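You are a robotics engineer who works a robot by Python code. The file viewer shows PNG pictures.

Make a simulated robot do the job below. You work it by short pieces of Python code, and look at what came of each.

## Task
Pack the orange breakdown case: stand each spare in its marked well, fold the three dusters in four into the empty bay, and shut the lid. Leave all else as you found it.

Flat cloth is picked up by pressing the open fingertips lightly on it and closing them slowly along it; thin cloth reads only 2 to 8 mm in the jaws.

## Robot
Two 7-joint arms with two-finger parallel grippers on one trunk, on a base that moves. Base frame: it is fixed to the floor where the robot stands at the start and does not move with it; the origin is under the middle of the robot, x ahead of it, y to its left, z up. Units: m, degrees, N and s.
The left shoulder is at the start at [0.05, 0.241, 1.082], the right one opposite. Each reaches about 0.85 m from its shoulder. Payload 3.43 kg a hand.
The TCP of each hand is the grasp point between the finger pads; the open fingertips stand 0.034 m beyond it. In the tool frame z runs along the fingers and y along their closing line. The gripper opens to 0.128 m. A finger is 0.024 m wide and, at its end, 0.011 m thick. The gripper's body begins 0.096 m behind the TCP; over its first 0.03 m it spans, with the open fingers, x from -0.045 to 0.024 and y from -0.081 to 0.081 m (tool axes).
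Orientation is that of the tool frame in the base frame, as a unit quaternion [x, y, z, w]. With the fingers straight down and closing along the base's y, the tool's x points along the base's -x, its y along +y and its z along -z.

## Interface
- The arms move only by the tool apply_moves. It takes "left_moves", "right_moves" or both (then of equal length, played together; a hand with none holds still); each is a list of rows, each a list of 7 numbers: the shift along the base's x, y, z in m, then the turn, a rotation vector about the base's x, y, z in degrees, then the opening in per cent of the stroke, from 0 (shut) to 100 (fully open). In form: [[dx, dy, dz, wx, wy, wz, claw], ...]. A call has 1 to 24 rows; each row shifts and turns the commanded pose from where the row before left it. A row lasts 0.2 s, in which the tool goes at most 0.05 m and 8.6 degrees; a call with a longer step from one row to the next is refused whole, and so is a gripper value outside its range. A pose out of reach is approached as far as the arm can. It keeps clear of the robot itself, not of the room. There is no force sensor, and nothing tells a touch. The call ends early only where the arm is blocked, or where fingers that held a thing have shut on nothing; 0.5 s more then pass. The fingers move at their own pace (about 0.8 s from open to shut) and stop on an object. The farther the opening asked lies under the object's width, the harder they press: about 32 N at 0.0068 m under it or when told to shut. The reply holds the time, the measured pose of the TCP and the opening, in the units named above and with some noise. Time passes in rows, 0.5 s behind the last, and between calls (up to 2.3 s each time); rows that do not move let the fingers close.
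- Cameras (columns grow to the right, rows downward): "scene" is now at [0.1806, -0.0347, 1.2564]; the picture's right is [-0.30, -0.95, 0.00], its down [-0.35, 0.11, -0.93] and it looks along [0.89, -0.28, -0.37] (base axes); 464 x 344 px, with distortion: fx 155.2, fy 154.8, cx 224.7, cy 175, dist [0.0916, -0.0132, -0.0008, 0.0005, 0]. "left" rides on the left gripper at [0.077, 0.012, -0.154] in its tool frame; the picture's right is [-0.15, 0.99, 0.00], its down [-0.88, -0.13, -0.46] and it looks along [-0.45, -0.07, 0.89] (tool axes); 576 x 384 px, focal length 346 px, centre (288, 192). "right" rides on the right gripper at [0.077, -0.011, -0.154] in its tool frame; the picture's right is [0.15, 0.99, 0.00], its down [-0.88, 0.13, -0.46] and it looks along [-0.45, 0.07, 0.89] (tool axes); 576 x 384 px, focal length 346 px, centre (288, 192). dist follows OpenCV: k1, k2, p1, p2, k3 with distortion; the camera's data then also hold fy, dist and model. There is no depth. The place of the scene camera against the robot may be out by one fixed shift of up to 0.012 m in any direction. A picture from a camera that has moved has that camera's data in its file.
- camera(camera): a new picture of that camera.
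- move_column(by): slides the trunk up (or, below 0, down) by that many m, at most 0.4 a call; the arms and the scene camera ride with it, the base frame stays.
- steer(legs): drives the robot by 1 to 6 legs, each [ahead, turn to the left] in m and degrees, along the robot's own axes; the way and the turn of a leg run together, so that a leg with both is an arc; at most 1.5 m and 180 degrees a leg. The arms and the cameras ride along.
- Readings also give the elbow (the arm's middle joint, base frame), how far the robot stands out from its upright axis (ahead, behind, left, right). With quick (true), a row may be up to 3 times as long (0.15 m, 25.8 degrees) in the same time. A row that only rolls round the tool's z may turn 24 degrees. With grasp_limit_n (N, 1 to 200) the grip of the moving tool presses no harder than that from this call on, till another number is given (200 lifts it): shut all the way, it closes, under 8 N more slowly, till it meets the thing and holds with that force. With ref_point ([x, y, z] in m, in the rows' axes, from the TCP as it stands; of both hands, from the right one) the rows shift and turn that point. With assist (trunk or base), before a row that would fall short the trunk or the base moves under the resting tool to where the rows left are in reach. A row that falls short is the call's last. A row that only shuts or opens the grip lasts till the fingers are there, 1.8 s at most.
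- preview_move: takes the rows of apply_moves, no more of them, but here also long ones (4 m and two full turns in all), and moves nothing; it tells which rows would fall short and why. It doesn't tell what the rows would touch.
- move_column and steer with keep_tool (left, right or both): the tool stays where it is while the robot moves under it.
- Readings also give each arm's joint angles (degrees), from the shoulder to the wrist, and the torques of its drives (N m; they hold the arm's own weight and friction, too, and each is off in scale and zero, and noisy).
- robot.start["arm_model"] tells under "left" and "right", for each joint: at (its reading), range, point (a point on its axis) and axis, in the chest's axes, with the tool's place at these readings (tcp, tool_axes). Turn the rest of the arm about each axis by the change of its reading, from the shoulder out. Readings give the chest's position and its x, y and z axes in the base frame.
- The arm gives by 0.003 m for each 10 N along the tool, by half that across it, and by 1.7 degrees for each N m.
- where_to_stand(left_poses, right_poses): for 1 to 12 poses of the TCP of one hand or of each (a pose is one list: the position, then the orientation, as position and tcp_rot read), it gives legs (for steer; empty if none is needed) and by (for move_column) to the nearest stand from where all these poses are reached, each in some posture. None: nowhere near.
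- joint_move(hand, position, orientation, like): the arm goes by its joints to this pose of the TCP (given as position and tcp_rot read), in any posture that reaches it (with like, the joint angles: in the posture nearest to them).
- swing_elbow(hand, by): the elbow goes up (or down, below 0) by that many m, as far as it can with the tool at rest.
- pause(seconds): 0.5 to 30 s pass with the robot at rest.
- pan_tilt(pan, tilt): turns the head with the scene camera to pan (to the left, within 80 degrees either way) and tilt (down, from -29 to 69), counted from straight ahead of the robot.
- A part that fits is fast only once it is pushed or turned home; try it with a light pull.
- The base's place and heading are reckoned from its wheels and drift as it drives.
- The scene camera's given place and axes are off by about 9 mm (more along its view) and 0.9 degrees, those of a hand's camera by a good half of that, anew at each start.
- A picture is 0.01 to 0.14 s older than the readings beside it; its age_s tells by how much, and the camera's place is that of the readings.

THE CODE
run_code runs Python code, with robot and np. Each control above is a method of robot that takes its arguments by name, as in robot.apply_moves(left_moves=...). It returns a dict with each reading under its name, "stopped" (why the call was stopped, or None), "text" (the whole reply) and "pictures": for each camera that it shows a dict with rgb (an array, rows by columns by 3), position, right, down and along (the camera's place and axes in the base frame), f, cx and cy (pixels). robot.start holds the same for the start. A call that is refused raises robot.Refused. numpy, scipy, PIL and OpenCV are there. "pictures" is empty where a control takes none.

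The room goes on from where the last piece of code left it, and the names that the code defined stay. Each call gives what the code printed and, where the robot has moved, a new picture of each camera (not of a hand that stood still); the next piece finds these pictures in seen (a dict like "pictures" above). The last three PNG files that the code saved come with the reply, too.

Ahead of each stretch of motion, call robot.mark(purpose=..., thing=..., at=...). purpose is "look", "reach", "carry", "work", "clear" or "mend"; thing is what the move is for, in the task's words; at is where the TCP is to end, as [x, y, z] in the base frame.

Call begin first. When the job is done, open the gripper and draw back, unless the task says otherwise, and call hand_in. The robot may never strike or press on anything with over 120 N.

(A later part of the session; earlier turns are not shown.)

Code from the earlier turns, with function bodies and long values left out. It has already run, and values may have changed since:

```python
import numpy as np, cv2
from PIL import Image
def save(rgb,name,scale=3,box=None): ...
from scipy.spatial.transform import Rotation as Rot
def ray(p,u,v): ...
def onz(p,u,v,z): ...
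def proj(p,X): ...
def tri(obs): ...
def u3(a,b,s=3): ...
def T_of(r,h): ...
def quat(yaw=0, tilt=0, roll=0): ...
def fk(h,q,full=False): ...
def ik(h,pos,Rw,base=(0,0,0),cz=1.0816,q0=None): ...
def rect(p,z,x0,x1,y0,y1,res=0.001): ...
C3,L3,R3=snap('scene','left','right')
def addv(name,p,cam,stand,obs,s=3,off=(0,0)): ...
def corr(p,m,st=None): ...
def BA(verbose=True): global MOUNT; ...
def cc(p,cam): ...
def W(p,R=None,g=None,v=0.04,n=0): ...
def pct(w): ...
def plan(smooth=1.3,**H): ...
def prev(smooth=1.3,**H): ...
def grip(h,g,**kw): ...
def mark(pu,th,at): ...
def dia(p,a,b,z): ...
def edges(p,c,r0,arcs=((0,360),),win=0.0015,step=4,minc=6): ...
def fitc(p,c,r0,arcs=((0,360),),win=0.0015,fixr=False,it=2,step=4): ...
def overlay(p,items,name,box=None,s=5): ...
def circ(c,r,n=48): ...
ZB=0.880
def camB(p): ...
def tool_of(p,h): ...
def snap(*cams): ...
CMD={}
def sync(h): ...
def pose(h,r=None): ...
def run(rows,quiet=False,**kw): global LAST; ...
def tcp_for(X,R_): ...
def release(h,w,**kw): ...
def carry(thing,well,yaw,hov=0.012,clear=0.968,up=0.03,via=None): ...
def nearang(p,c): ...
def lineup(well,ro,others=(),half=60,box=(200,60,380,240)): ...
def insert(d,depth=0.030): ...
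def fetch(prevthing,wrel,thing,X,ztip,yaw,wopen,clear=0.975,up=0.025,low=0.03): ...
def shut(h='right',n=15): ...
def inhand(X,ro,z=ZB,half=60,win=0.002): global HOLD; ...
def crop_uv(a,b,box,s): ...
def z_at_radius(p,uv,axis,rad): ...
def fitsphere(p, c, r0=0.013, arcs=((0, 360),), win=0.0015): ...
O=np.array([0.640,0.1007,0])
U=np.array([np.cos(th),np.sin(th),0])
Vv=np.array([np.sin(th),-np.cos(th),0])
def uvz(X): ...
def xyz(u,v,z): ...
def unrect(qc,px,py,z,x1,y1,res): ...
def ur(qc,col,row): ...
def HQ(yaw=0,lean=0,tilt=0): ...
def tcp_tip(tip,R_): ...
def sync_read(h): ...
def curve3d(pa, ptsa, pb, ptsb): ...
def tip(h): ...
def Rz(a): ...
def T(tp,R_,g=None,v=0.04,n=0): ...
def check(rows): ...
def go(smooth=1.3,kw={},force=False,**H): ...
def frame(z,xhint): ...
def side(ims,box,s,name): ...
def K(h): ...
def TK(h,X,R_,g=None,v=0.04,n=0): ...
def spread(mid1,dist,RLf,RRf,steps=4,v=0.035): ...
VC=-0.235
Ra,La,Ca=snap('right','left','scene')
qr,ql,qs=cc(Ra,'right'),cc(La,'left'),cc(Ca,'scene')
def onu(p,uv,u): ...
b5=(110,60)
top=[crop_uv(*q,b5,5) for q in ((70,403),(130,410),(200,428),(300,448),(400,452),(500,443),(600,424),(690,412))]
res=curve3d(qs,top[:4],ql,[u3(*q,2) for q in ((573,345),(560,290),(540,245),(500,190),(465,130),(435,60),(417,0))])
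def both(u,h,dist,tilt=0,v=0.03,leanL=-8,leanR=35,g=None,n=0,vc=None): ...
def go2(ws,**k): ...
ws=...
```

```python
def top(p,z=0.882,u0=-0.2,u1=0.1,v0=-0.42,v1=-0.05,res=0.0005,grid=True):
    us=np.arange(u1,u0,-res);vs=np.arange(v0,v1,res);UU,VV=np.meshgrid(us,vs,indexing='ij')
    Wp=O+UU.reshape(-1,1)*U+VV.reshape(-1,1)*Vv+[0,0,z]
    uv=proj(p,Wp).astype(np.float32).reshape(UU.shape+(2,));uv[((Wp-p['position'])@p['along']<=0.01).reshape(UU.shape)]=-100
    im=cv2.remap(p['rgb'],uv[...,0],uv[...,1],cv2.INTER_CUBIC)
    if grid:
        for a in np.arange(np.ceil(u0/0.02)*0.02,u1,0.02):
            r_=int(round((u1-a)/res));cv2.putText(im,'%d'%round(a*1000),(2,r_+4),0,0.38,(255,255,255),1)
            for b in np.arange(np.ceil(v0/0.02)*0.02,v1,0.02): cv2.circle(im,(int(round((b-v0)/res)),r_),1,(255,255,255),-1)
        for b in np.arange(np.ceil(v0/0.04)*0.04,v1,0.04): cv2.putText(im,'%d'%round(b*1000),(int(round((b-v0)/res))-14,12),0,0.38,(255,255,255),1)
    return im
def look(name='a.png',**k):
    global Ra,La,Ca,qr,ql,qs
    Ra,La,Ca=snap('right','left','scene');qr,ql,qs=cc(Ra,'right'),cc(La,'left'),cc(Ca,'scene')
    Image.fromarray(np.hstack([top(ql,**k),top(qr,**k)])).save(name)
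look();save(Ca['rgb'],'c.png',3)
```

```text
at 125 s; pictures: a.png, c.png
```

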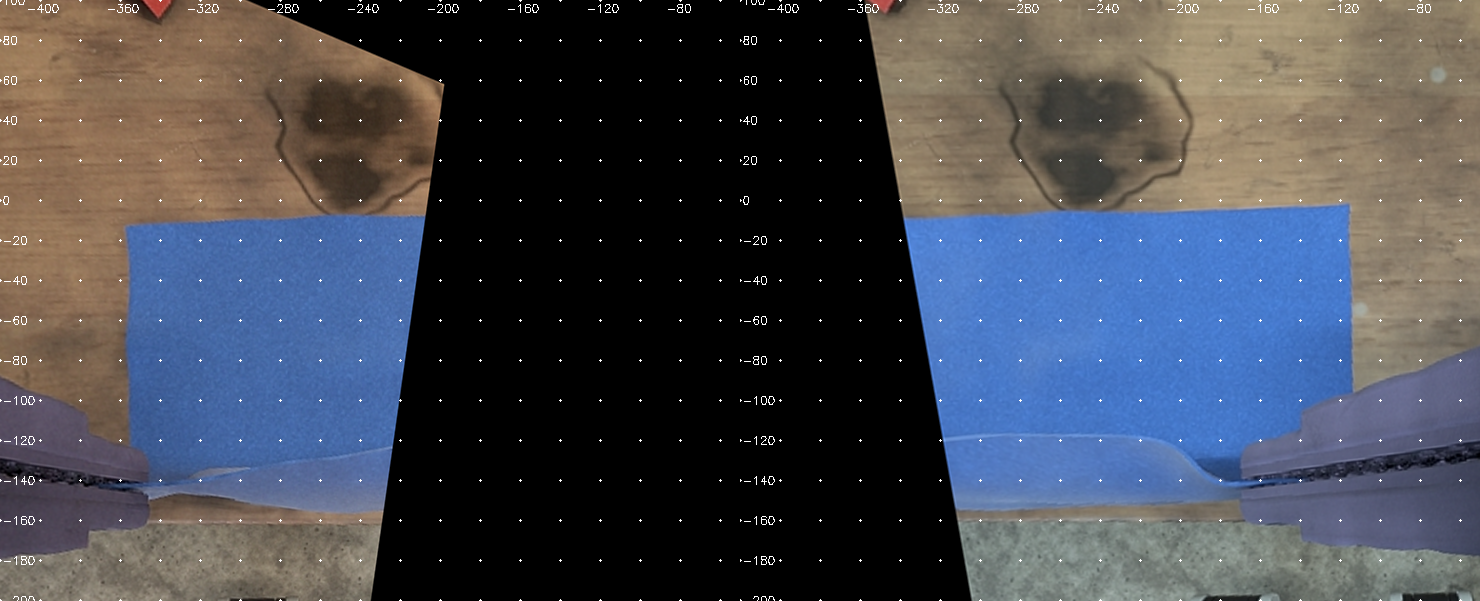

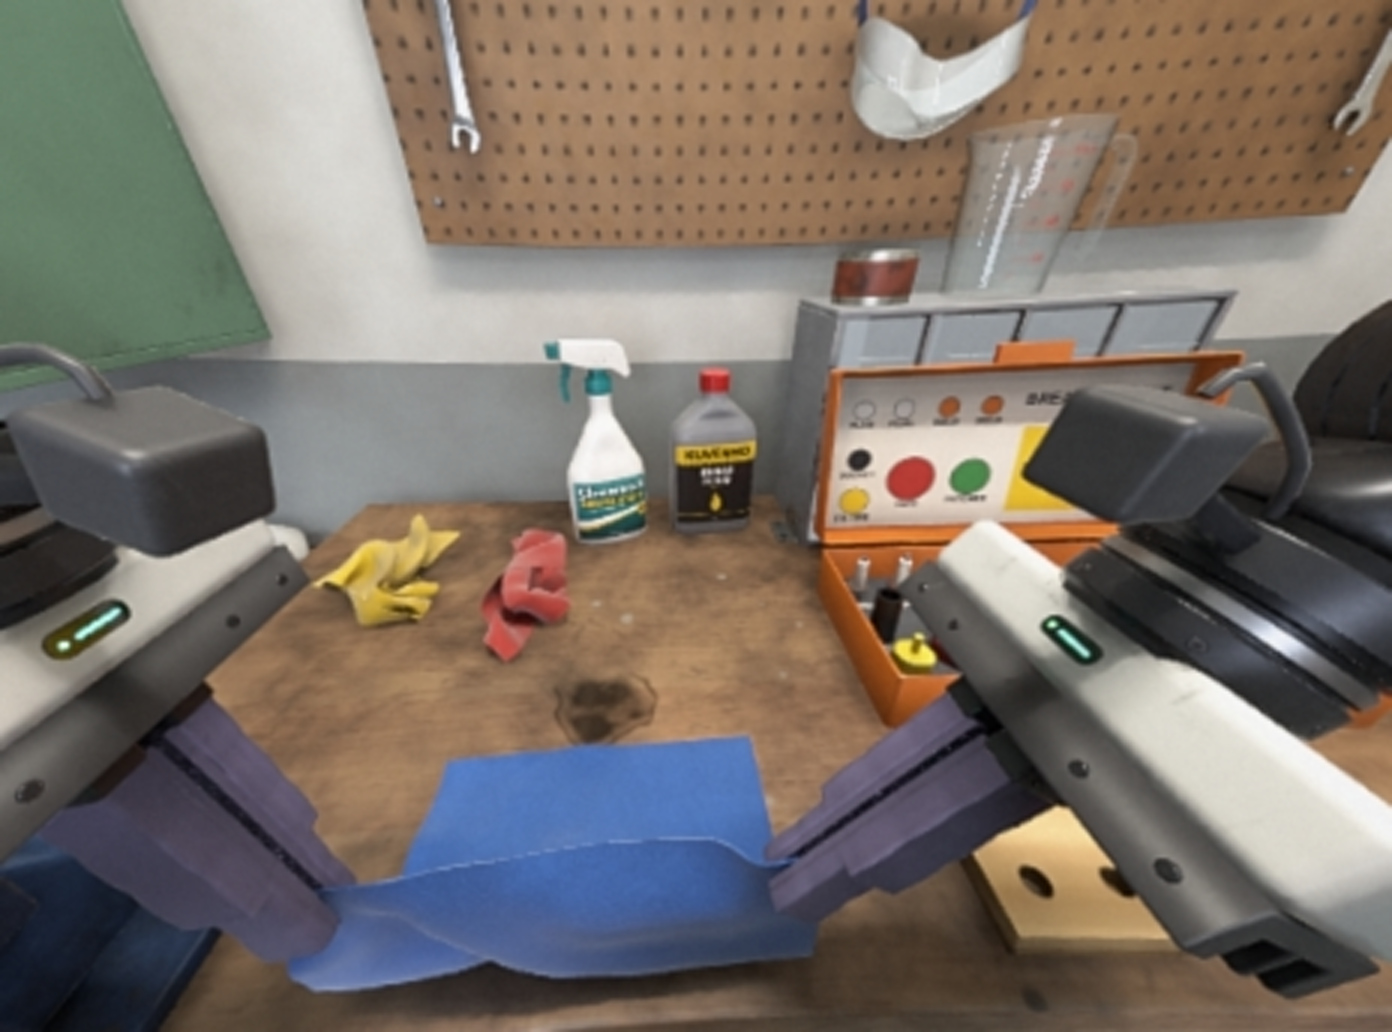

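```python
def boxpts(x,y,z,n=5): return np.array([[a,b,c] for a in np.linspace(*x,3) for b in np.linspace(*y,n) for c in np.linspace(*z,n)])
BODY=np.vstack([boxpts((-0.045,0.024),(-0.081,0.081),(-0.16,-0.096),7),boxpts((0.06,0.115),(-0.035,0.035),(-0.195,-0.14),3),np.array([[0.055*np.cos(a),0.055*np.sin(a),z] for a in np.linspace(0,6.28,12) for z in (-0.17,-0.2,-0.24,-0.29)])])
def fingpts(w): return np.vstack([boxpts((-0.012,0.012),(-w/2-0.012,w/2+0.012),(0.01,0.034),4),boxpts((-0.012,0.012),(-w/2-0.0175,w/2+0.0175),(-0.02,0.01),4),boxpts((-0.013,0.013),(-w/2-0.022,w/2+0.022),(-0.096,-0.02),7)])
OB={'front':((0,0.004),(0,0.379),0.941),'back':((0.183,0.19),(0,0.379),0.941),'lw':((0,0.187),(0,0.004),0.941),'rw':((0,0.187),(0.375,0.379),0.941),'div':((0,0.187),(0.196,0.2),0.94),'spares':((0.018,0.162),(0.014,0.09),0.96),'spares2':((0.03,0.162),(0.07,0.19),0.936),'block':((-0.15,-0.05),(-0.002,0.1),0.902),'visebase':((-0.17,-0.04),(-0.63,-0.445),0.905),'visebody':((-0.25,-0.035),(-0.62,-0.485),0.975),'visejaw':((-0.21,-0.12),(-0.62,-0.46),1.005),'bottles':((0.33,0.45),(-0.33,-0.03),1.14),'cabinet':((0.30,0.45),(-0.03,0.36),1.2),'tub':((-0.1,0.25),(0.40,0.8),1.03),'cupb':None,'lid':None}
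def clearance(p,R_,w=0.002,skip=()):
    P=R_.apply(np.vstack([BODY,fingpts(w)]))+p;Q=np.stack([(P-O)@U,(P-O)@Vv,P[:,2]],1);out={'bench':Q[:,2].min()-ZB}
    for k,b in OB.items():
        if k in skip: continue
        if k=='lid':
            a=np.radians(13);du=Q[:,0]-0.188;dz=Q[:,2]-0.941;n_=du*np.cos(a)-dz*np.sin(a);s_=du*np.sin(a)+dz*np.cos(a)
            d=np.stack([np.maximum(-n_,n_-0.03),np.maximum(-s_,s_-0.213),np.maximum(-Q[:,1],Q[:,1]-0.381)],1)
        elif k=='cupb': d=np.stack([0.15-Q[:,0],Q[:,1]+0.70,1.12-Q[:,2]],1)
        else: d=np.stack([np.maximum(b[0][0]-Q[:,0],Q[:,0]-b[0][1]),np.maximum(b[1][0]-Q[:,1],Q[:,1]-b[1][1]),Q[:,2]-b[2]],1)
        out[k]=float(np.min(np.linalg.norm(np.maximum(d,0),axis=1)+np.minimum(d.max(1),0)))
    return out
def audit(rows,thr=0.02,skip=()):
    for h,v in rows.items():
        p,R_=CMD[h];best={}
        for i,w in enumerate(v):
            p=p+np.array(w[:3]);R_=Rot.from_rotvec(w[3:6],degrees=True)*R_
            for k,d in clearance(p,R_,w[6]*0.00128,skip).items():
                if d<best.get(k,(9,))[0]: best[k]=(round(d,4),i)
        print(h,len(v),{k:(float(b[0]),b[1]) for k,b in best.items() if b[0]<thr})
def pair(ul,vl,ur_,vr,h,tilt,leanL,leanR,v=0.02,g=None,n=0,hr=None):
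    return TK('left',xyz(ul,vl,ZB+h),HQ(90,leanL,tilt),g,v,n),TK('right',xyz(ur_,vr,ZB+(h if hr is None else hr)),HQ(-90,leanR,tilt),g,v,n)
def foldpath(cl,cr,leanL=(-8,-8),leanR=(35,22),tf=-32,short=0.009,hend=0.027):
    ws=[]
    for du,h,f in ((-0.112,0.112,0.15),(-0.065,0.094,0.5),(-0.028,0.060,0.85),(-short,hend,1.0)):
        ws.append(pair(cl[0]+du,cl[1]+0.0015,cr[0]+du,cr[1]-0.0015,h,tf*f,leanL[0]+(leanL[1]-leanL[0])*f,leanR[0]+(leanR[1]-leanR[0])*f,v=0.02 if f<1 else 0.014,hr=h+0.008*f))
    return ws
ws=foldpath((-0.013,-0.357),(-0.002,-0.1155))
rows=plan(left=[w[0] for w in ws],right=[w[1] for w in ws]);audit(rows);print(check(rows))
```

```text
left 12 {'bench': (0.0034, 11)}
right 12 {'bench': (0.0052, 11)}
every row is in reach
at 125 s; pictures: scene
```

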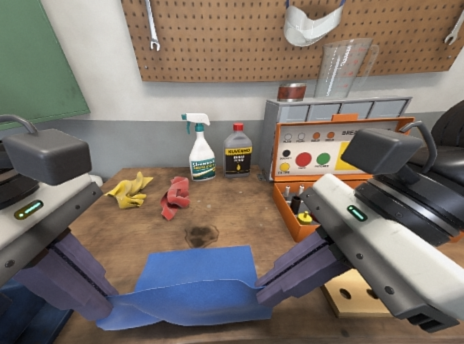

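```python
ws=foldpath((-0.013,-0.357),(-0.002,-0.1155),hend=0.031,short=0.010)
mark('work','blue duster (first fold)',ws[-1][1]['p'])
go2(ws)
look();save(Ca['rgb'],'c.png',7,(120,190,320,344))
```

```text
left t 127.5 N 11 [0.6591 0.445  0.9242] err [0.5 0.5 0.5] w 0.0019 q [111.9, 25.6, -121.4, 71.1, -38.3, 98.5, -52.1] cz 1.0818
right t 127.5 N 11 [0.6436 0.2174 0.9258] err [-0.2  0.2 -0.3] w 0.0019 q [107.7, 22.1, -115.2, 71.1, -30.8, 86.8, -44.6] cz 1.0818
at 127 s; pictures: scene, right, left, a.png, c.png
```

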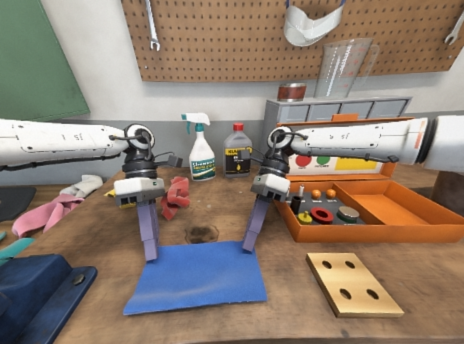

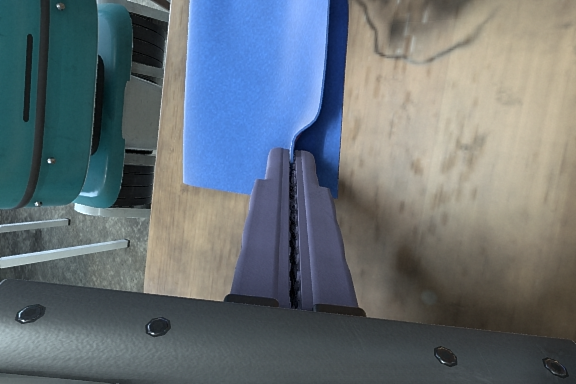

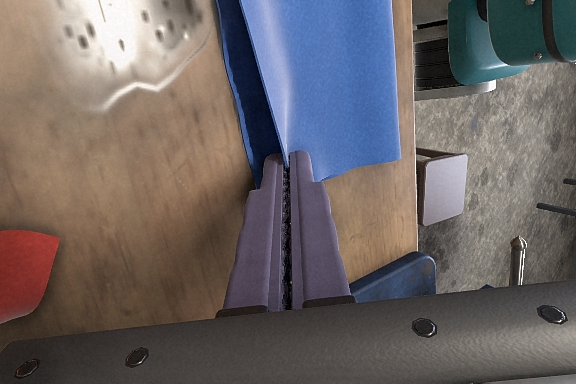

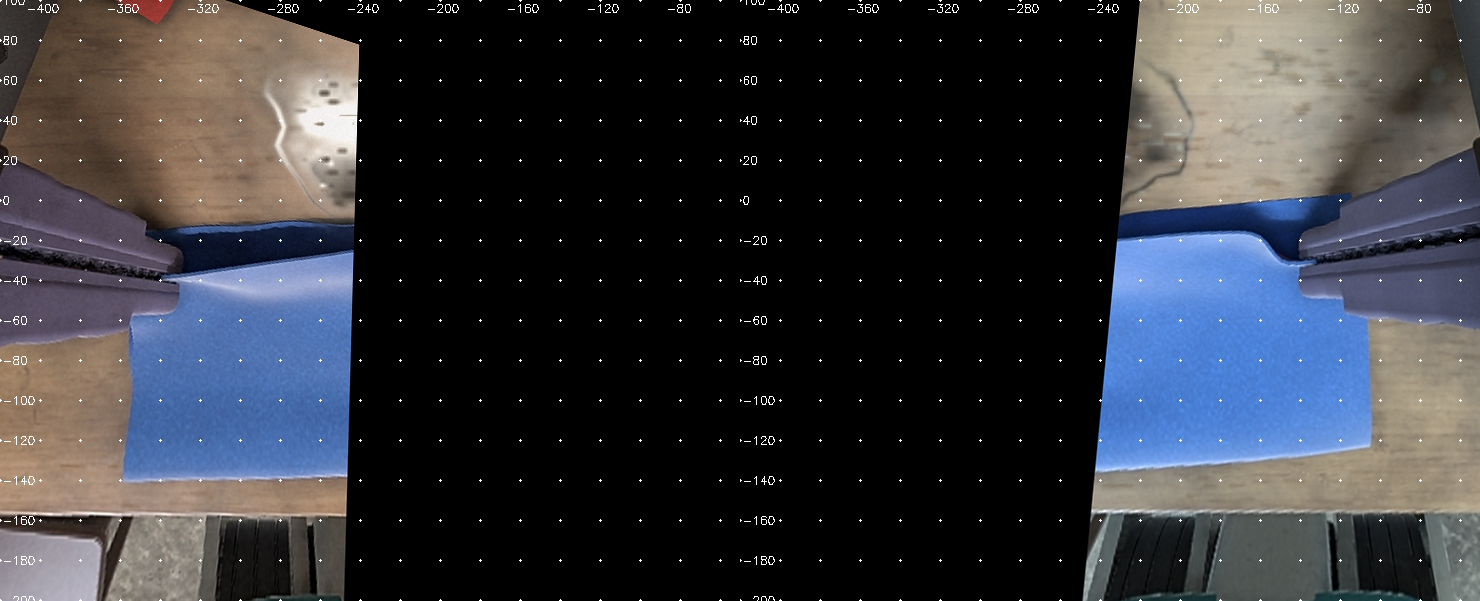

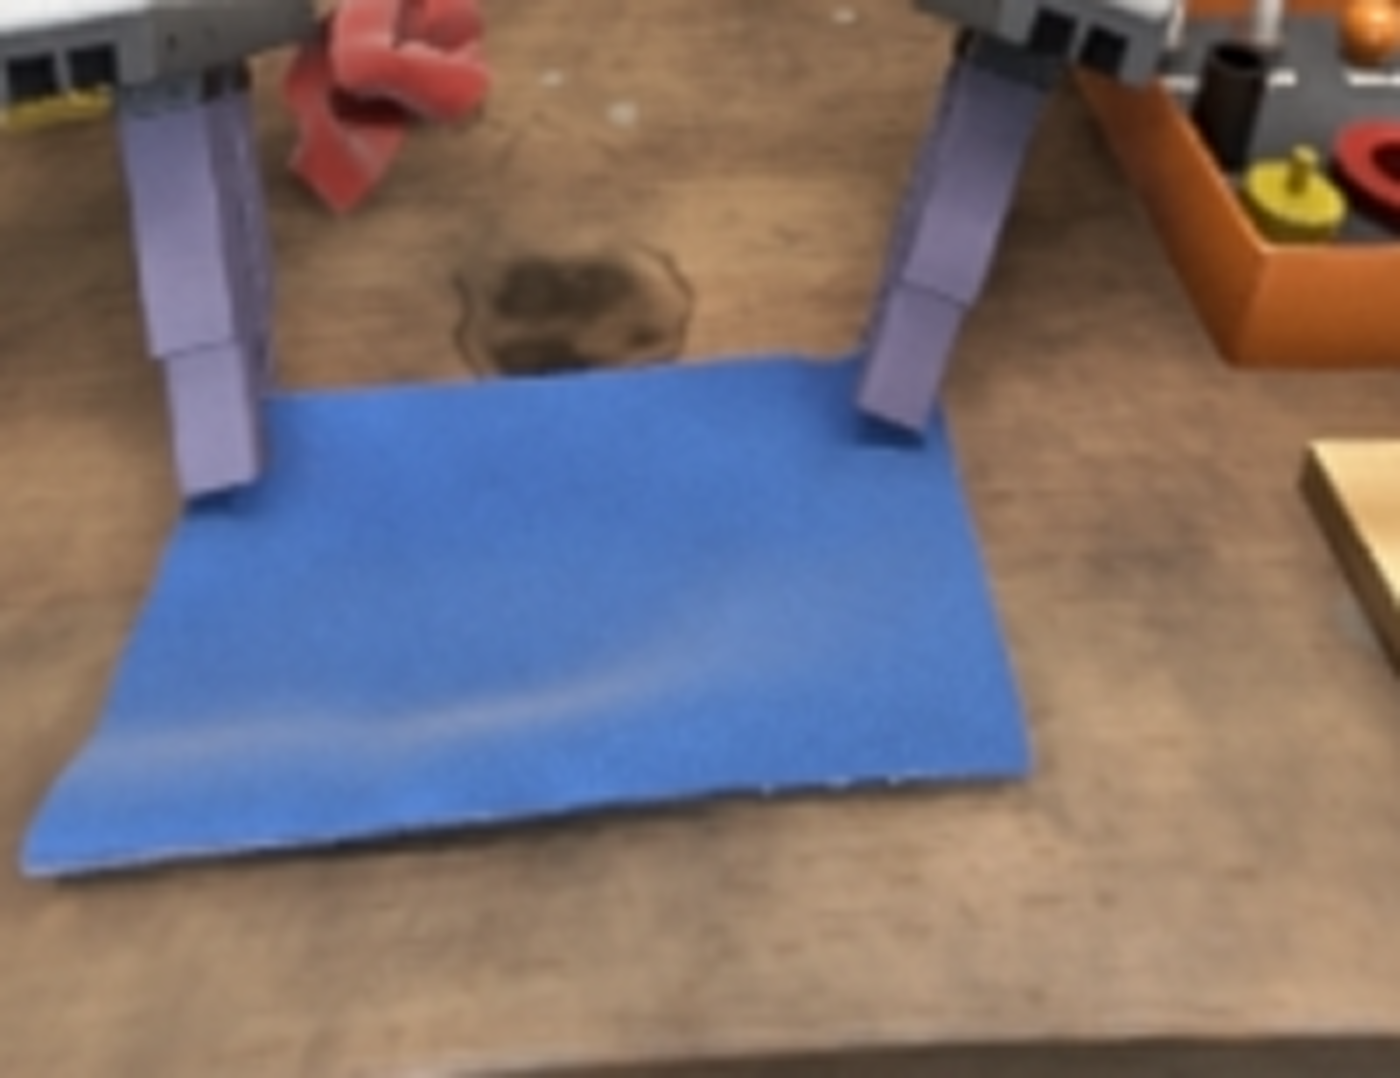

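```python
mark('clear','blue duster',CMD['right'][0]+0.03*U+[0,0,0.03])
run({h:[[0,0,0,0,0,0,pct(0.015)]] for h in ('left','right')},quiet=True)
wl=[W(CMD['left'][0]+0.032*U+[0,0,0.02],v=0.016),T(xyz(0.04,-0.355,0.97),HQ(90,-5,-15),pct(0.04)),T(xyz(0.07,-0.365,1.0),HQ(90,0,0))]
wr=[W(CMD['right'][0]+0.030*U+[0,0,0.024],v=0.016),T(xyz(0.0,-0.13,0.965),HQ(-105,12,-18),pct(0.044)),T(xyz(-0.055,-0.13,0.965),HQ(-177,0,0))]
rows=plan(left=wl,right=wr);audit(rows)
mark('reach','blue duster (end of the strip)',xyz(-0.058,-0.13,0.914))
go(left=wl,right=wr)
```

```text
left 16 {'bench': (0.0066, 0)}
right 16 {'bench': (0.009, 0)}
left t 131.9 N 16 [0.7457 0.4574 1.0346] err [0.4 0.3 0.6] w 0.0399 q [129.3, 24.8, -121.1, 72.4, -53.1, 90.4, -52.8] cz 1.0807
right t 131.9 N 16 [0.5984 0.236  0.9986] err [ 0.5  0.6 -0.4] w 0.0439 q [143.6, 11.9, -126.5, 98.6, -37.7, 70.6, 56.7] cz 1.0807
at 132 s; pictures: scene, right, left
```

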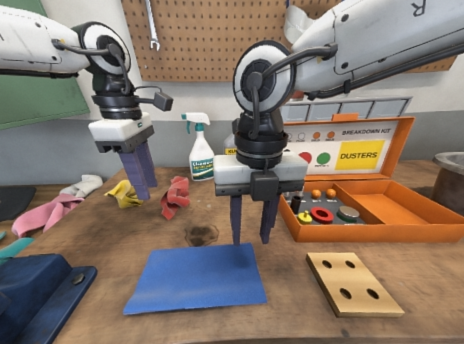

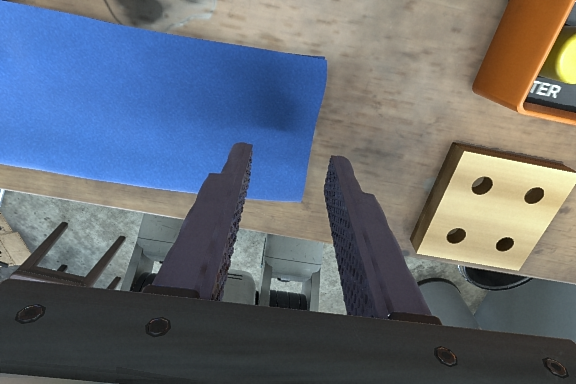

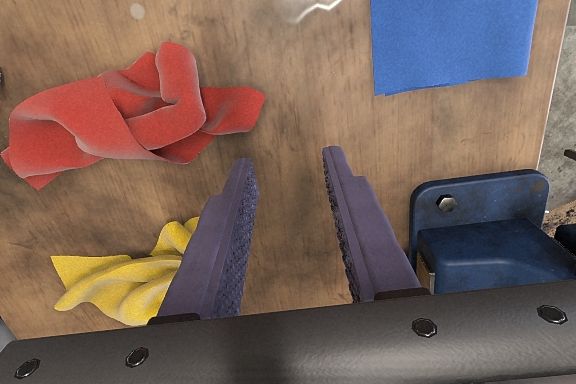

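```python
look();save(Ca['rgb'],'c.png',7,(120,190,320,344));save(La['rgb'],'b.png',3)
```

```text
at 132 s; pictures: a.png, c.png, b.png
```

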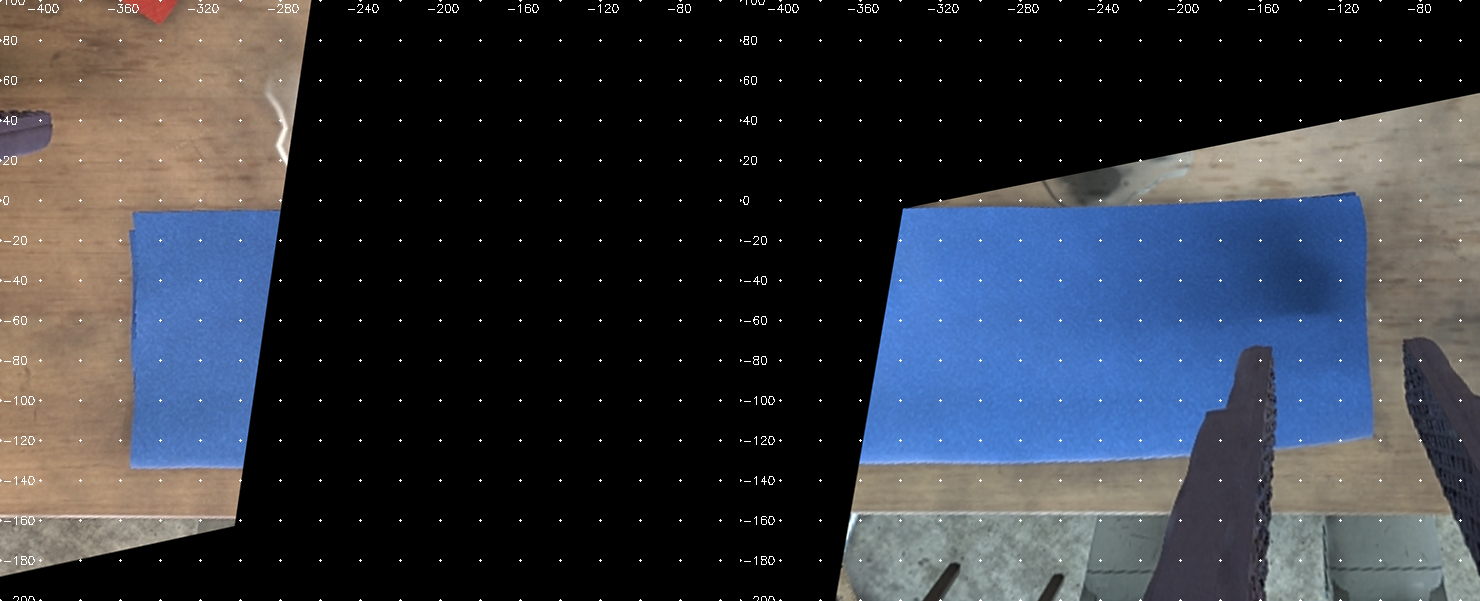

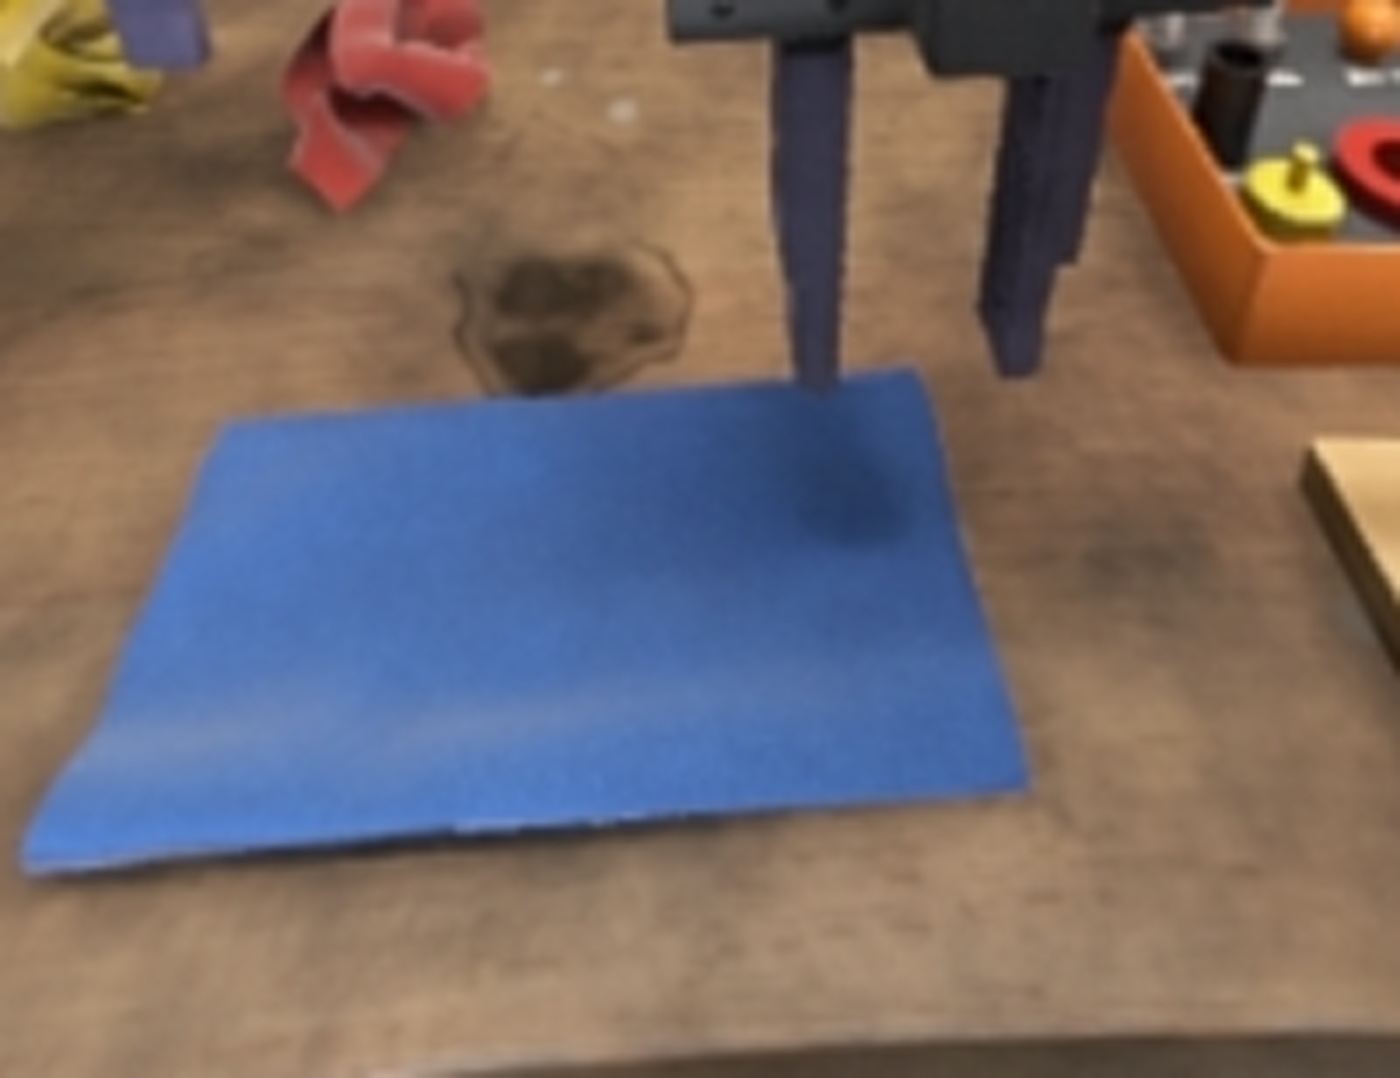

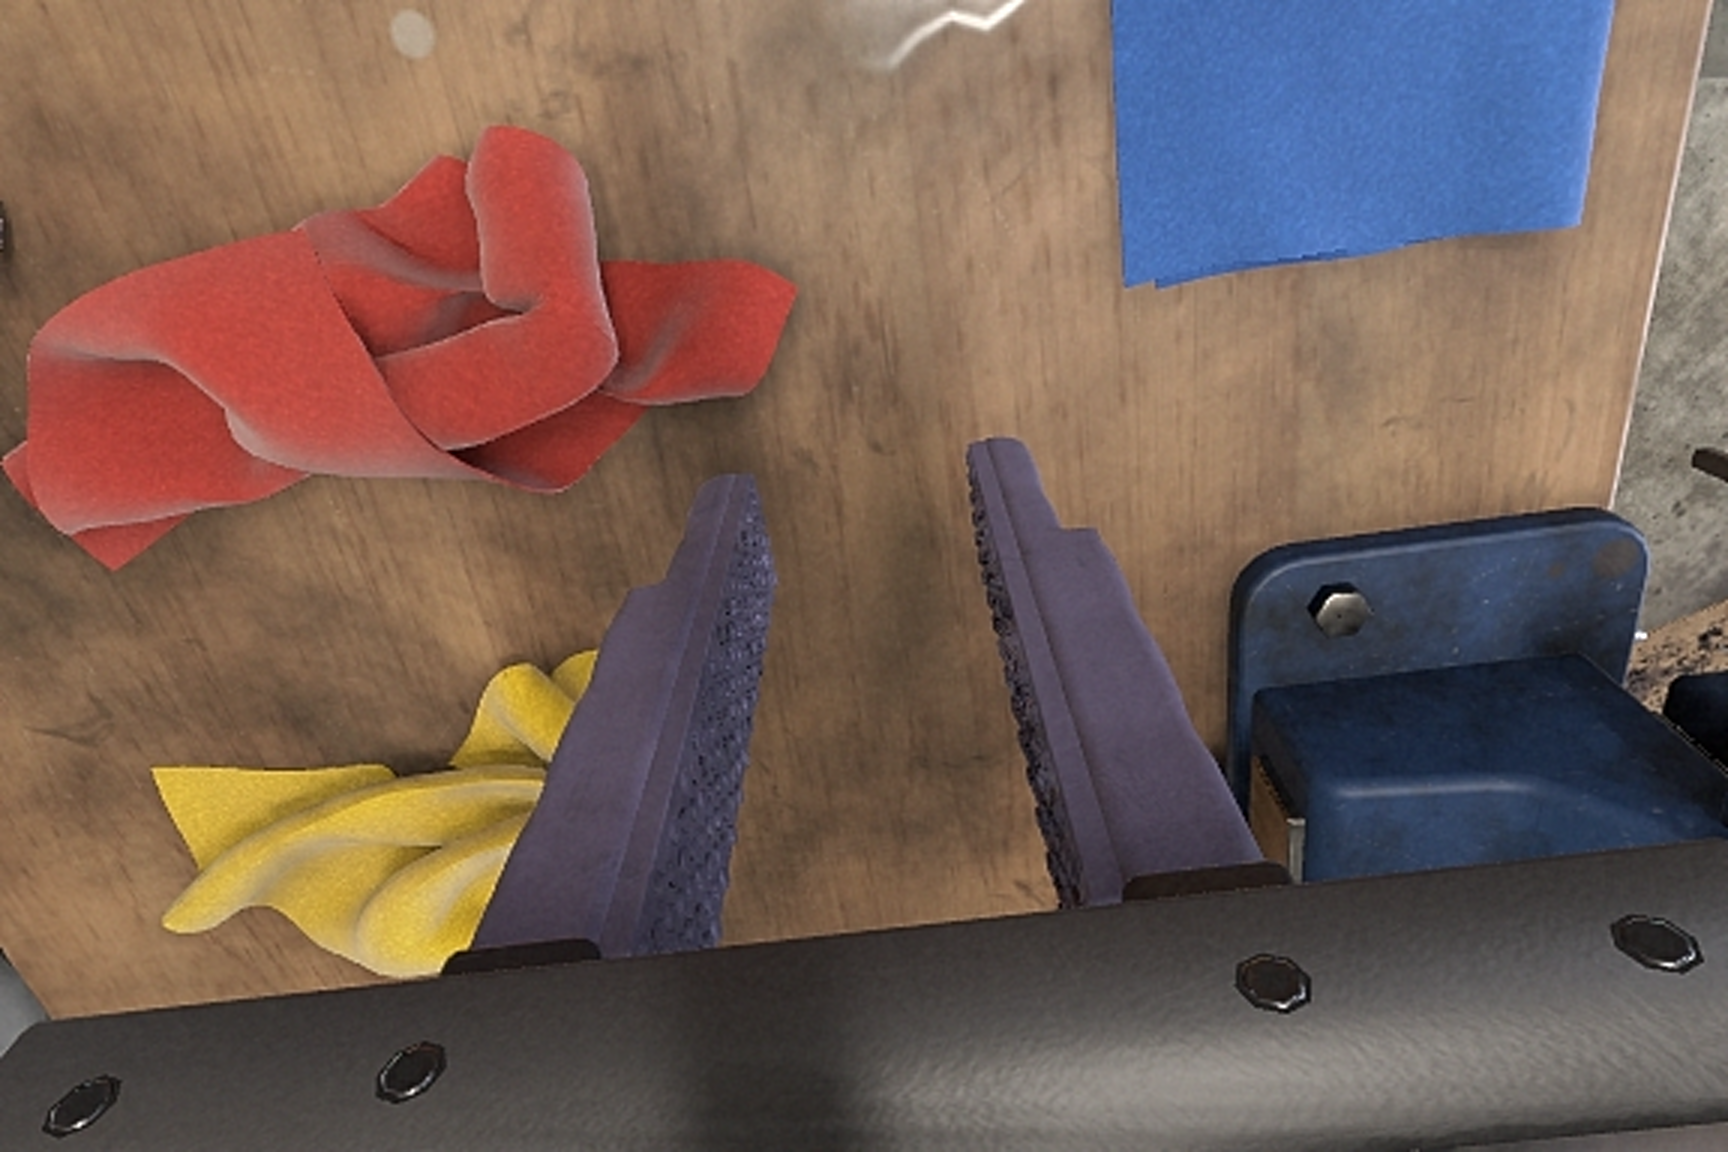

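```python
Lred=La
def scoop_down(h,edge_pt,outdir,Rbase,w=0.044,gap=0.005,lean=4,zt=0.8812,via=0.03):
    # edge_pt: point on the cloth's edge; outdir: horizontal unit vector pointing off the cloth
    outdir=np.array(outdir,float);ax=np.cross([0,0,1],outdir);R_=Rot.from_rotvec(ax*np.radians(lean))*Rbase
    c=np.array(edge_pt,float)+outdir*(gap-w/2);c[2]=zt
    return [T(c+[0,0,via],R_,pct(w),v=0.03),T(c+[0,0,0.008],R_,v=0.014),T(c,R_,v=0.005)]
def scoop_close(h,outdir,w=0.044,wend=0.008,step=0.006,frac=1.0,dz=-0.0005,lim=30):
    y=CMD[h][1].apply([0,1,0]);y=y*np.sign(y@np.array(outdir))
    ws=list(np.arange(w-step,0.0125,-step))+[0];rows=[];prevw=w;pend=0
    for k,wi in enumerate(ws+[0]):
        sh=-y*pend/2*frac+[0,0,dz/len(ws)];rows.append([*map(float,sh),0,0,0,pct(wi)]);pend=prevw-max(wi,wend);prevw=max(wi,wend)
    return run({h:rows+[[0,0,0,0,0,0,0]]},grasp_limit_n=lim)
od=Rz(2).apply(Vv)
w=scoop_down('right',xyz(-0.058,-0.107,0),od,HQ(-178))
print(w[-1]['R'].apply([0,0.022,0]),od)
go(right=w);a,=snap('right')
scoop_close('right',od);b,=snap('right')
side((a,b),(150,20,430,280),3.3,'a.png')
```

```text
[-0.0014 -0.0219 -0.0015] [-0.0628 -0.998   0.    ]
right t 133.6 N 7 [0.5936 0.2276 0.9162] err [-0.   0.2  1.1] w 0.0441 q [135.7, 15.4, -129.9, 107.9, -47.3, 56.7, 62.6] cz 1.0823
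right t 135.8 N 8 [0.5952 0.2451 0.9163] err [ 0.4 -0.3  0.5] w 0.0023 q [135.0, 12.8, -128.6, 106.1, -46.5, 56.7, 63.9] cz 1.0822
at 136 s; pictures: scene, right, a.png
```

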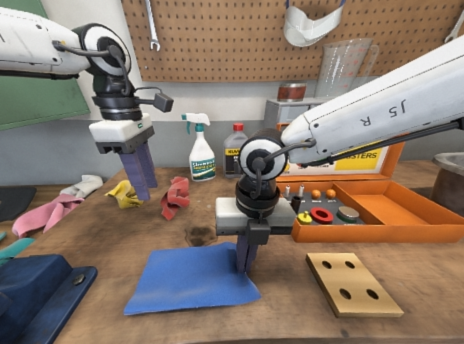

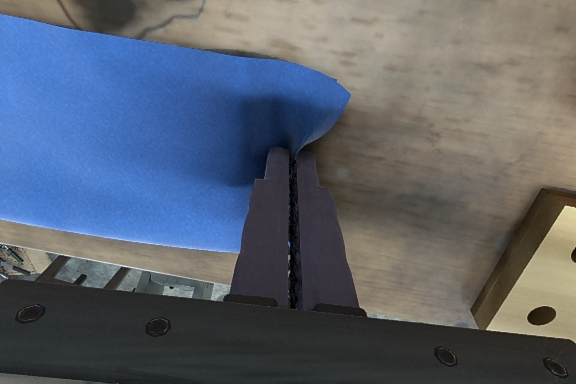

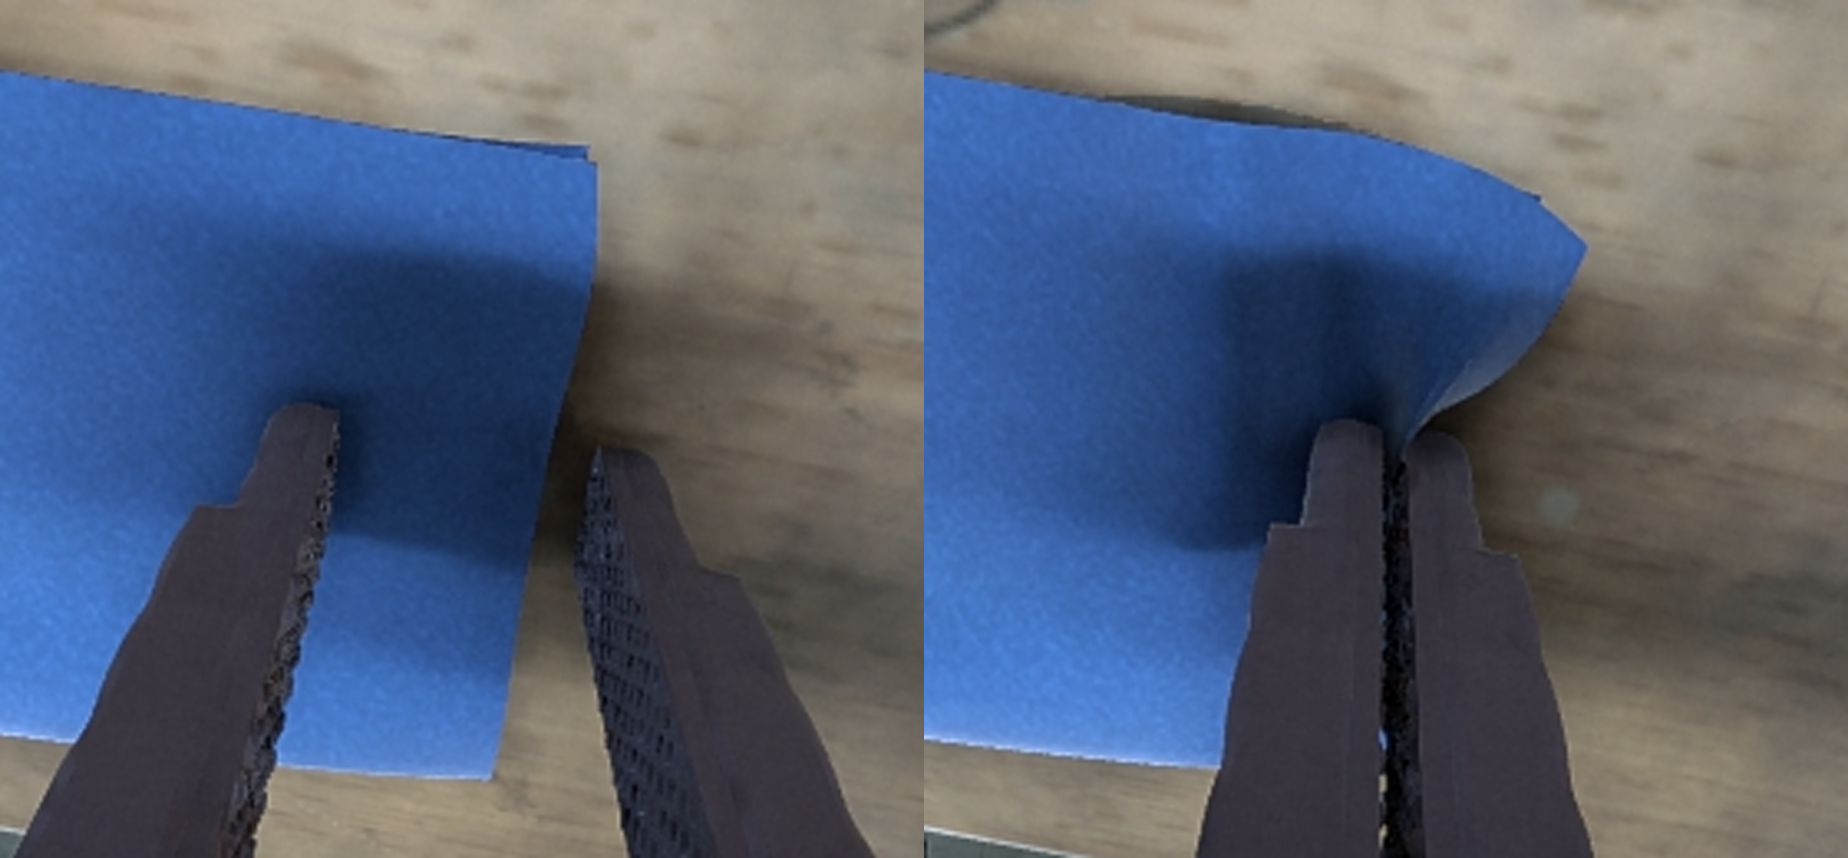

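```python
t0=uvz(tip('right'));print(t0)
w=[T(xyz(t0[0],t0[1]-0.005,0.91),HQ(-178,0),v=0.014),T(xyz(t0[0],t0[1]-0.05,1.0),HQ(-178,0),v=0.022)]
mark('carry','blue duster',xyz(0.1,0.29,1.0))
go(right=w)
look();save(Ca['rgb'],'c.png',7,(120,150,320,344));save(Ra['rgb'],'b.png',2)
```

```text
[-0.0592 -0.1419  0.8819]
right t 137.8 N 8 [0.6    0.2975 1.0338] err [ 0.2  0.  -0.2] w 0.0023 q [140.7, 4.7, -118.0, 87.5, -36.6, 78.0, 62.1] cz 1.0822
at 138 s; pictures: scene, right, a.png, c.png, b.png
```

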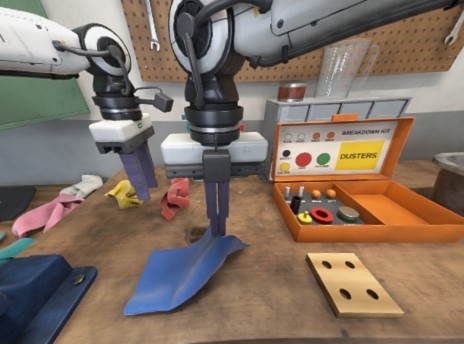

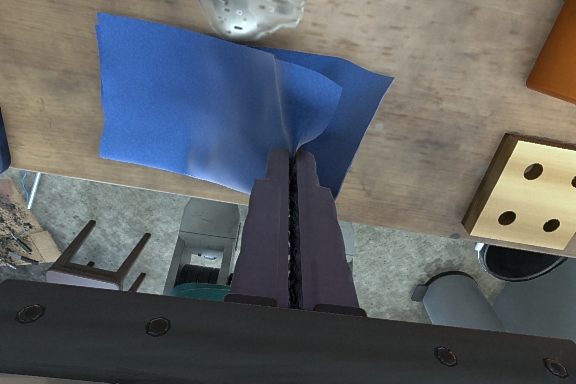

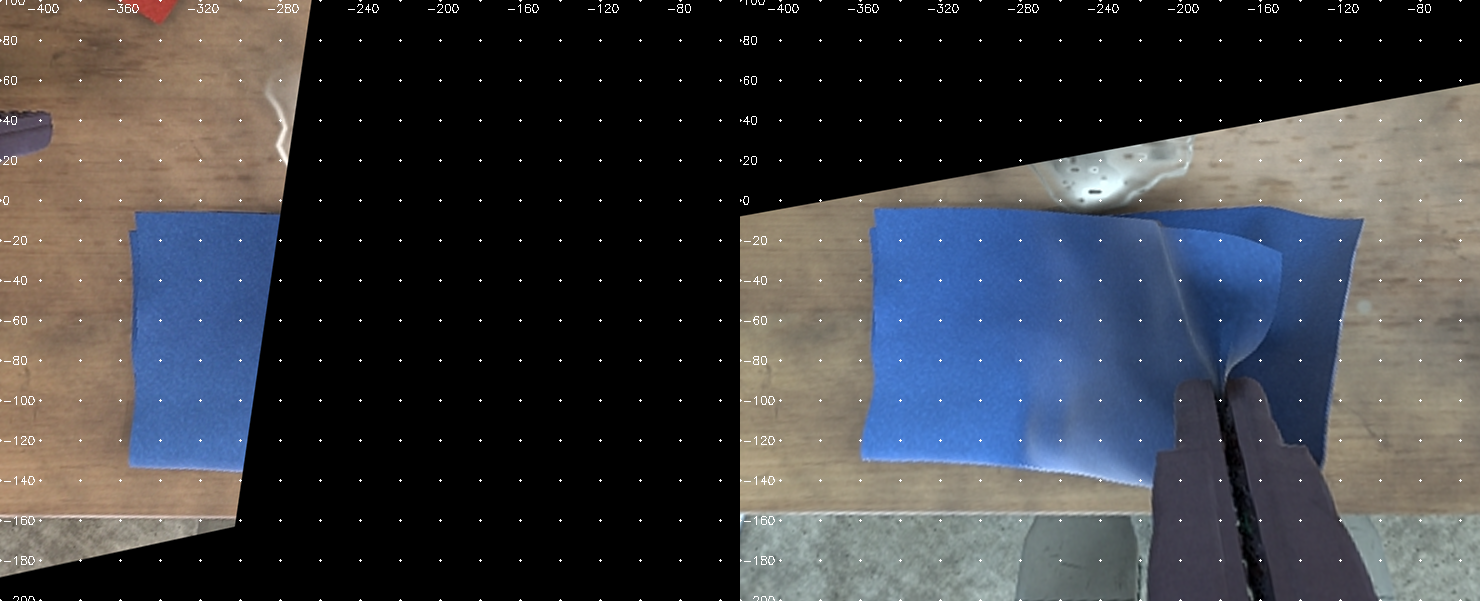

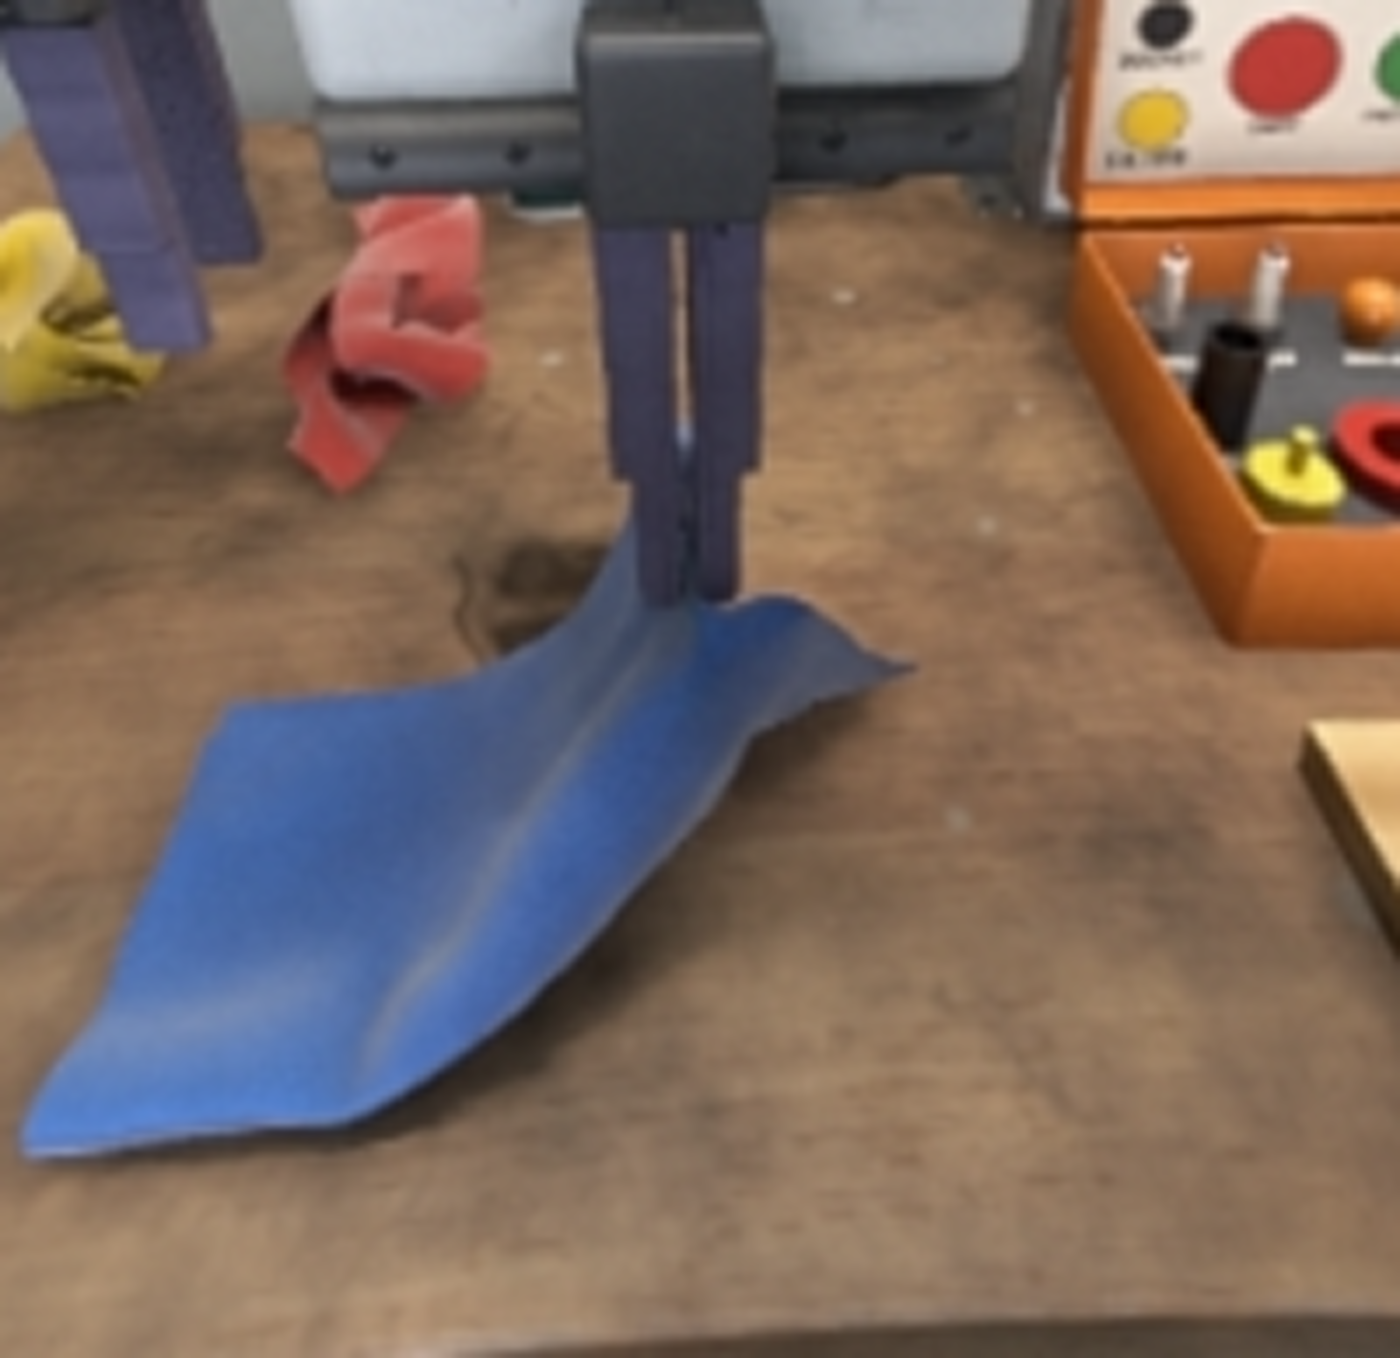

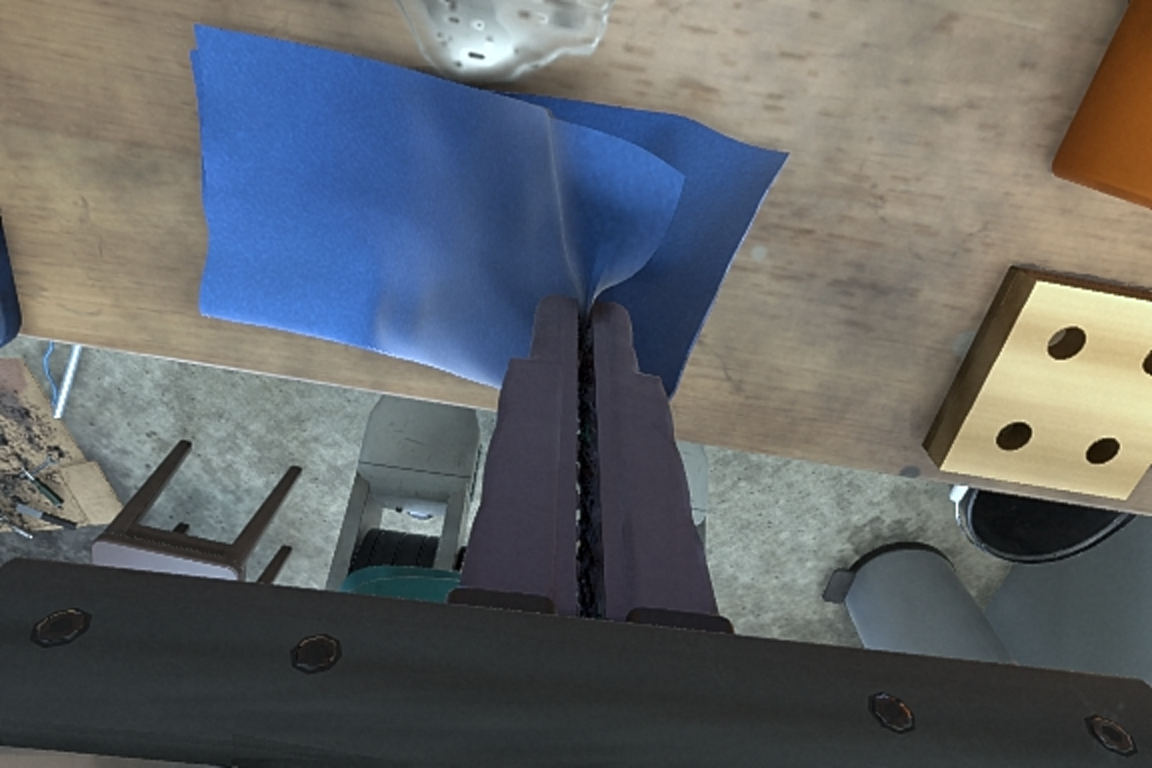

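```python
mark('mend','blue duster (lower layer missed)',xyz(t0[0],t0[1],0.92))
w=[T(xyz(t0[0],t0[1]-0.012,0.94),HQ(-178,0),v=0.022),T(xyz(t0[0],t0[1]+0.002,0.892),HQ(-178,0),v=0.014),T(xyz(t0[0],t0[1]+0.006,0.894),HQ(-178,0),pct(0.052),n=3),T(xyz(t0[0],t0[1]+0.004,0.915),HQ(-178,0),v=0.012)]
go(right=w)
```

```text
right t 140.7 N 13 [0.5949 0.2446 0.9478] err [ 0.4  0.8 -1.2] w 0.0523 q [137.9, 11.1, -126.3, 102.7, -43.9, 64.3, 63.4] cz 1.0814
at 141 s; pictures: scene, right
```

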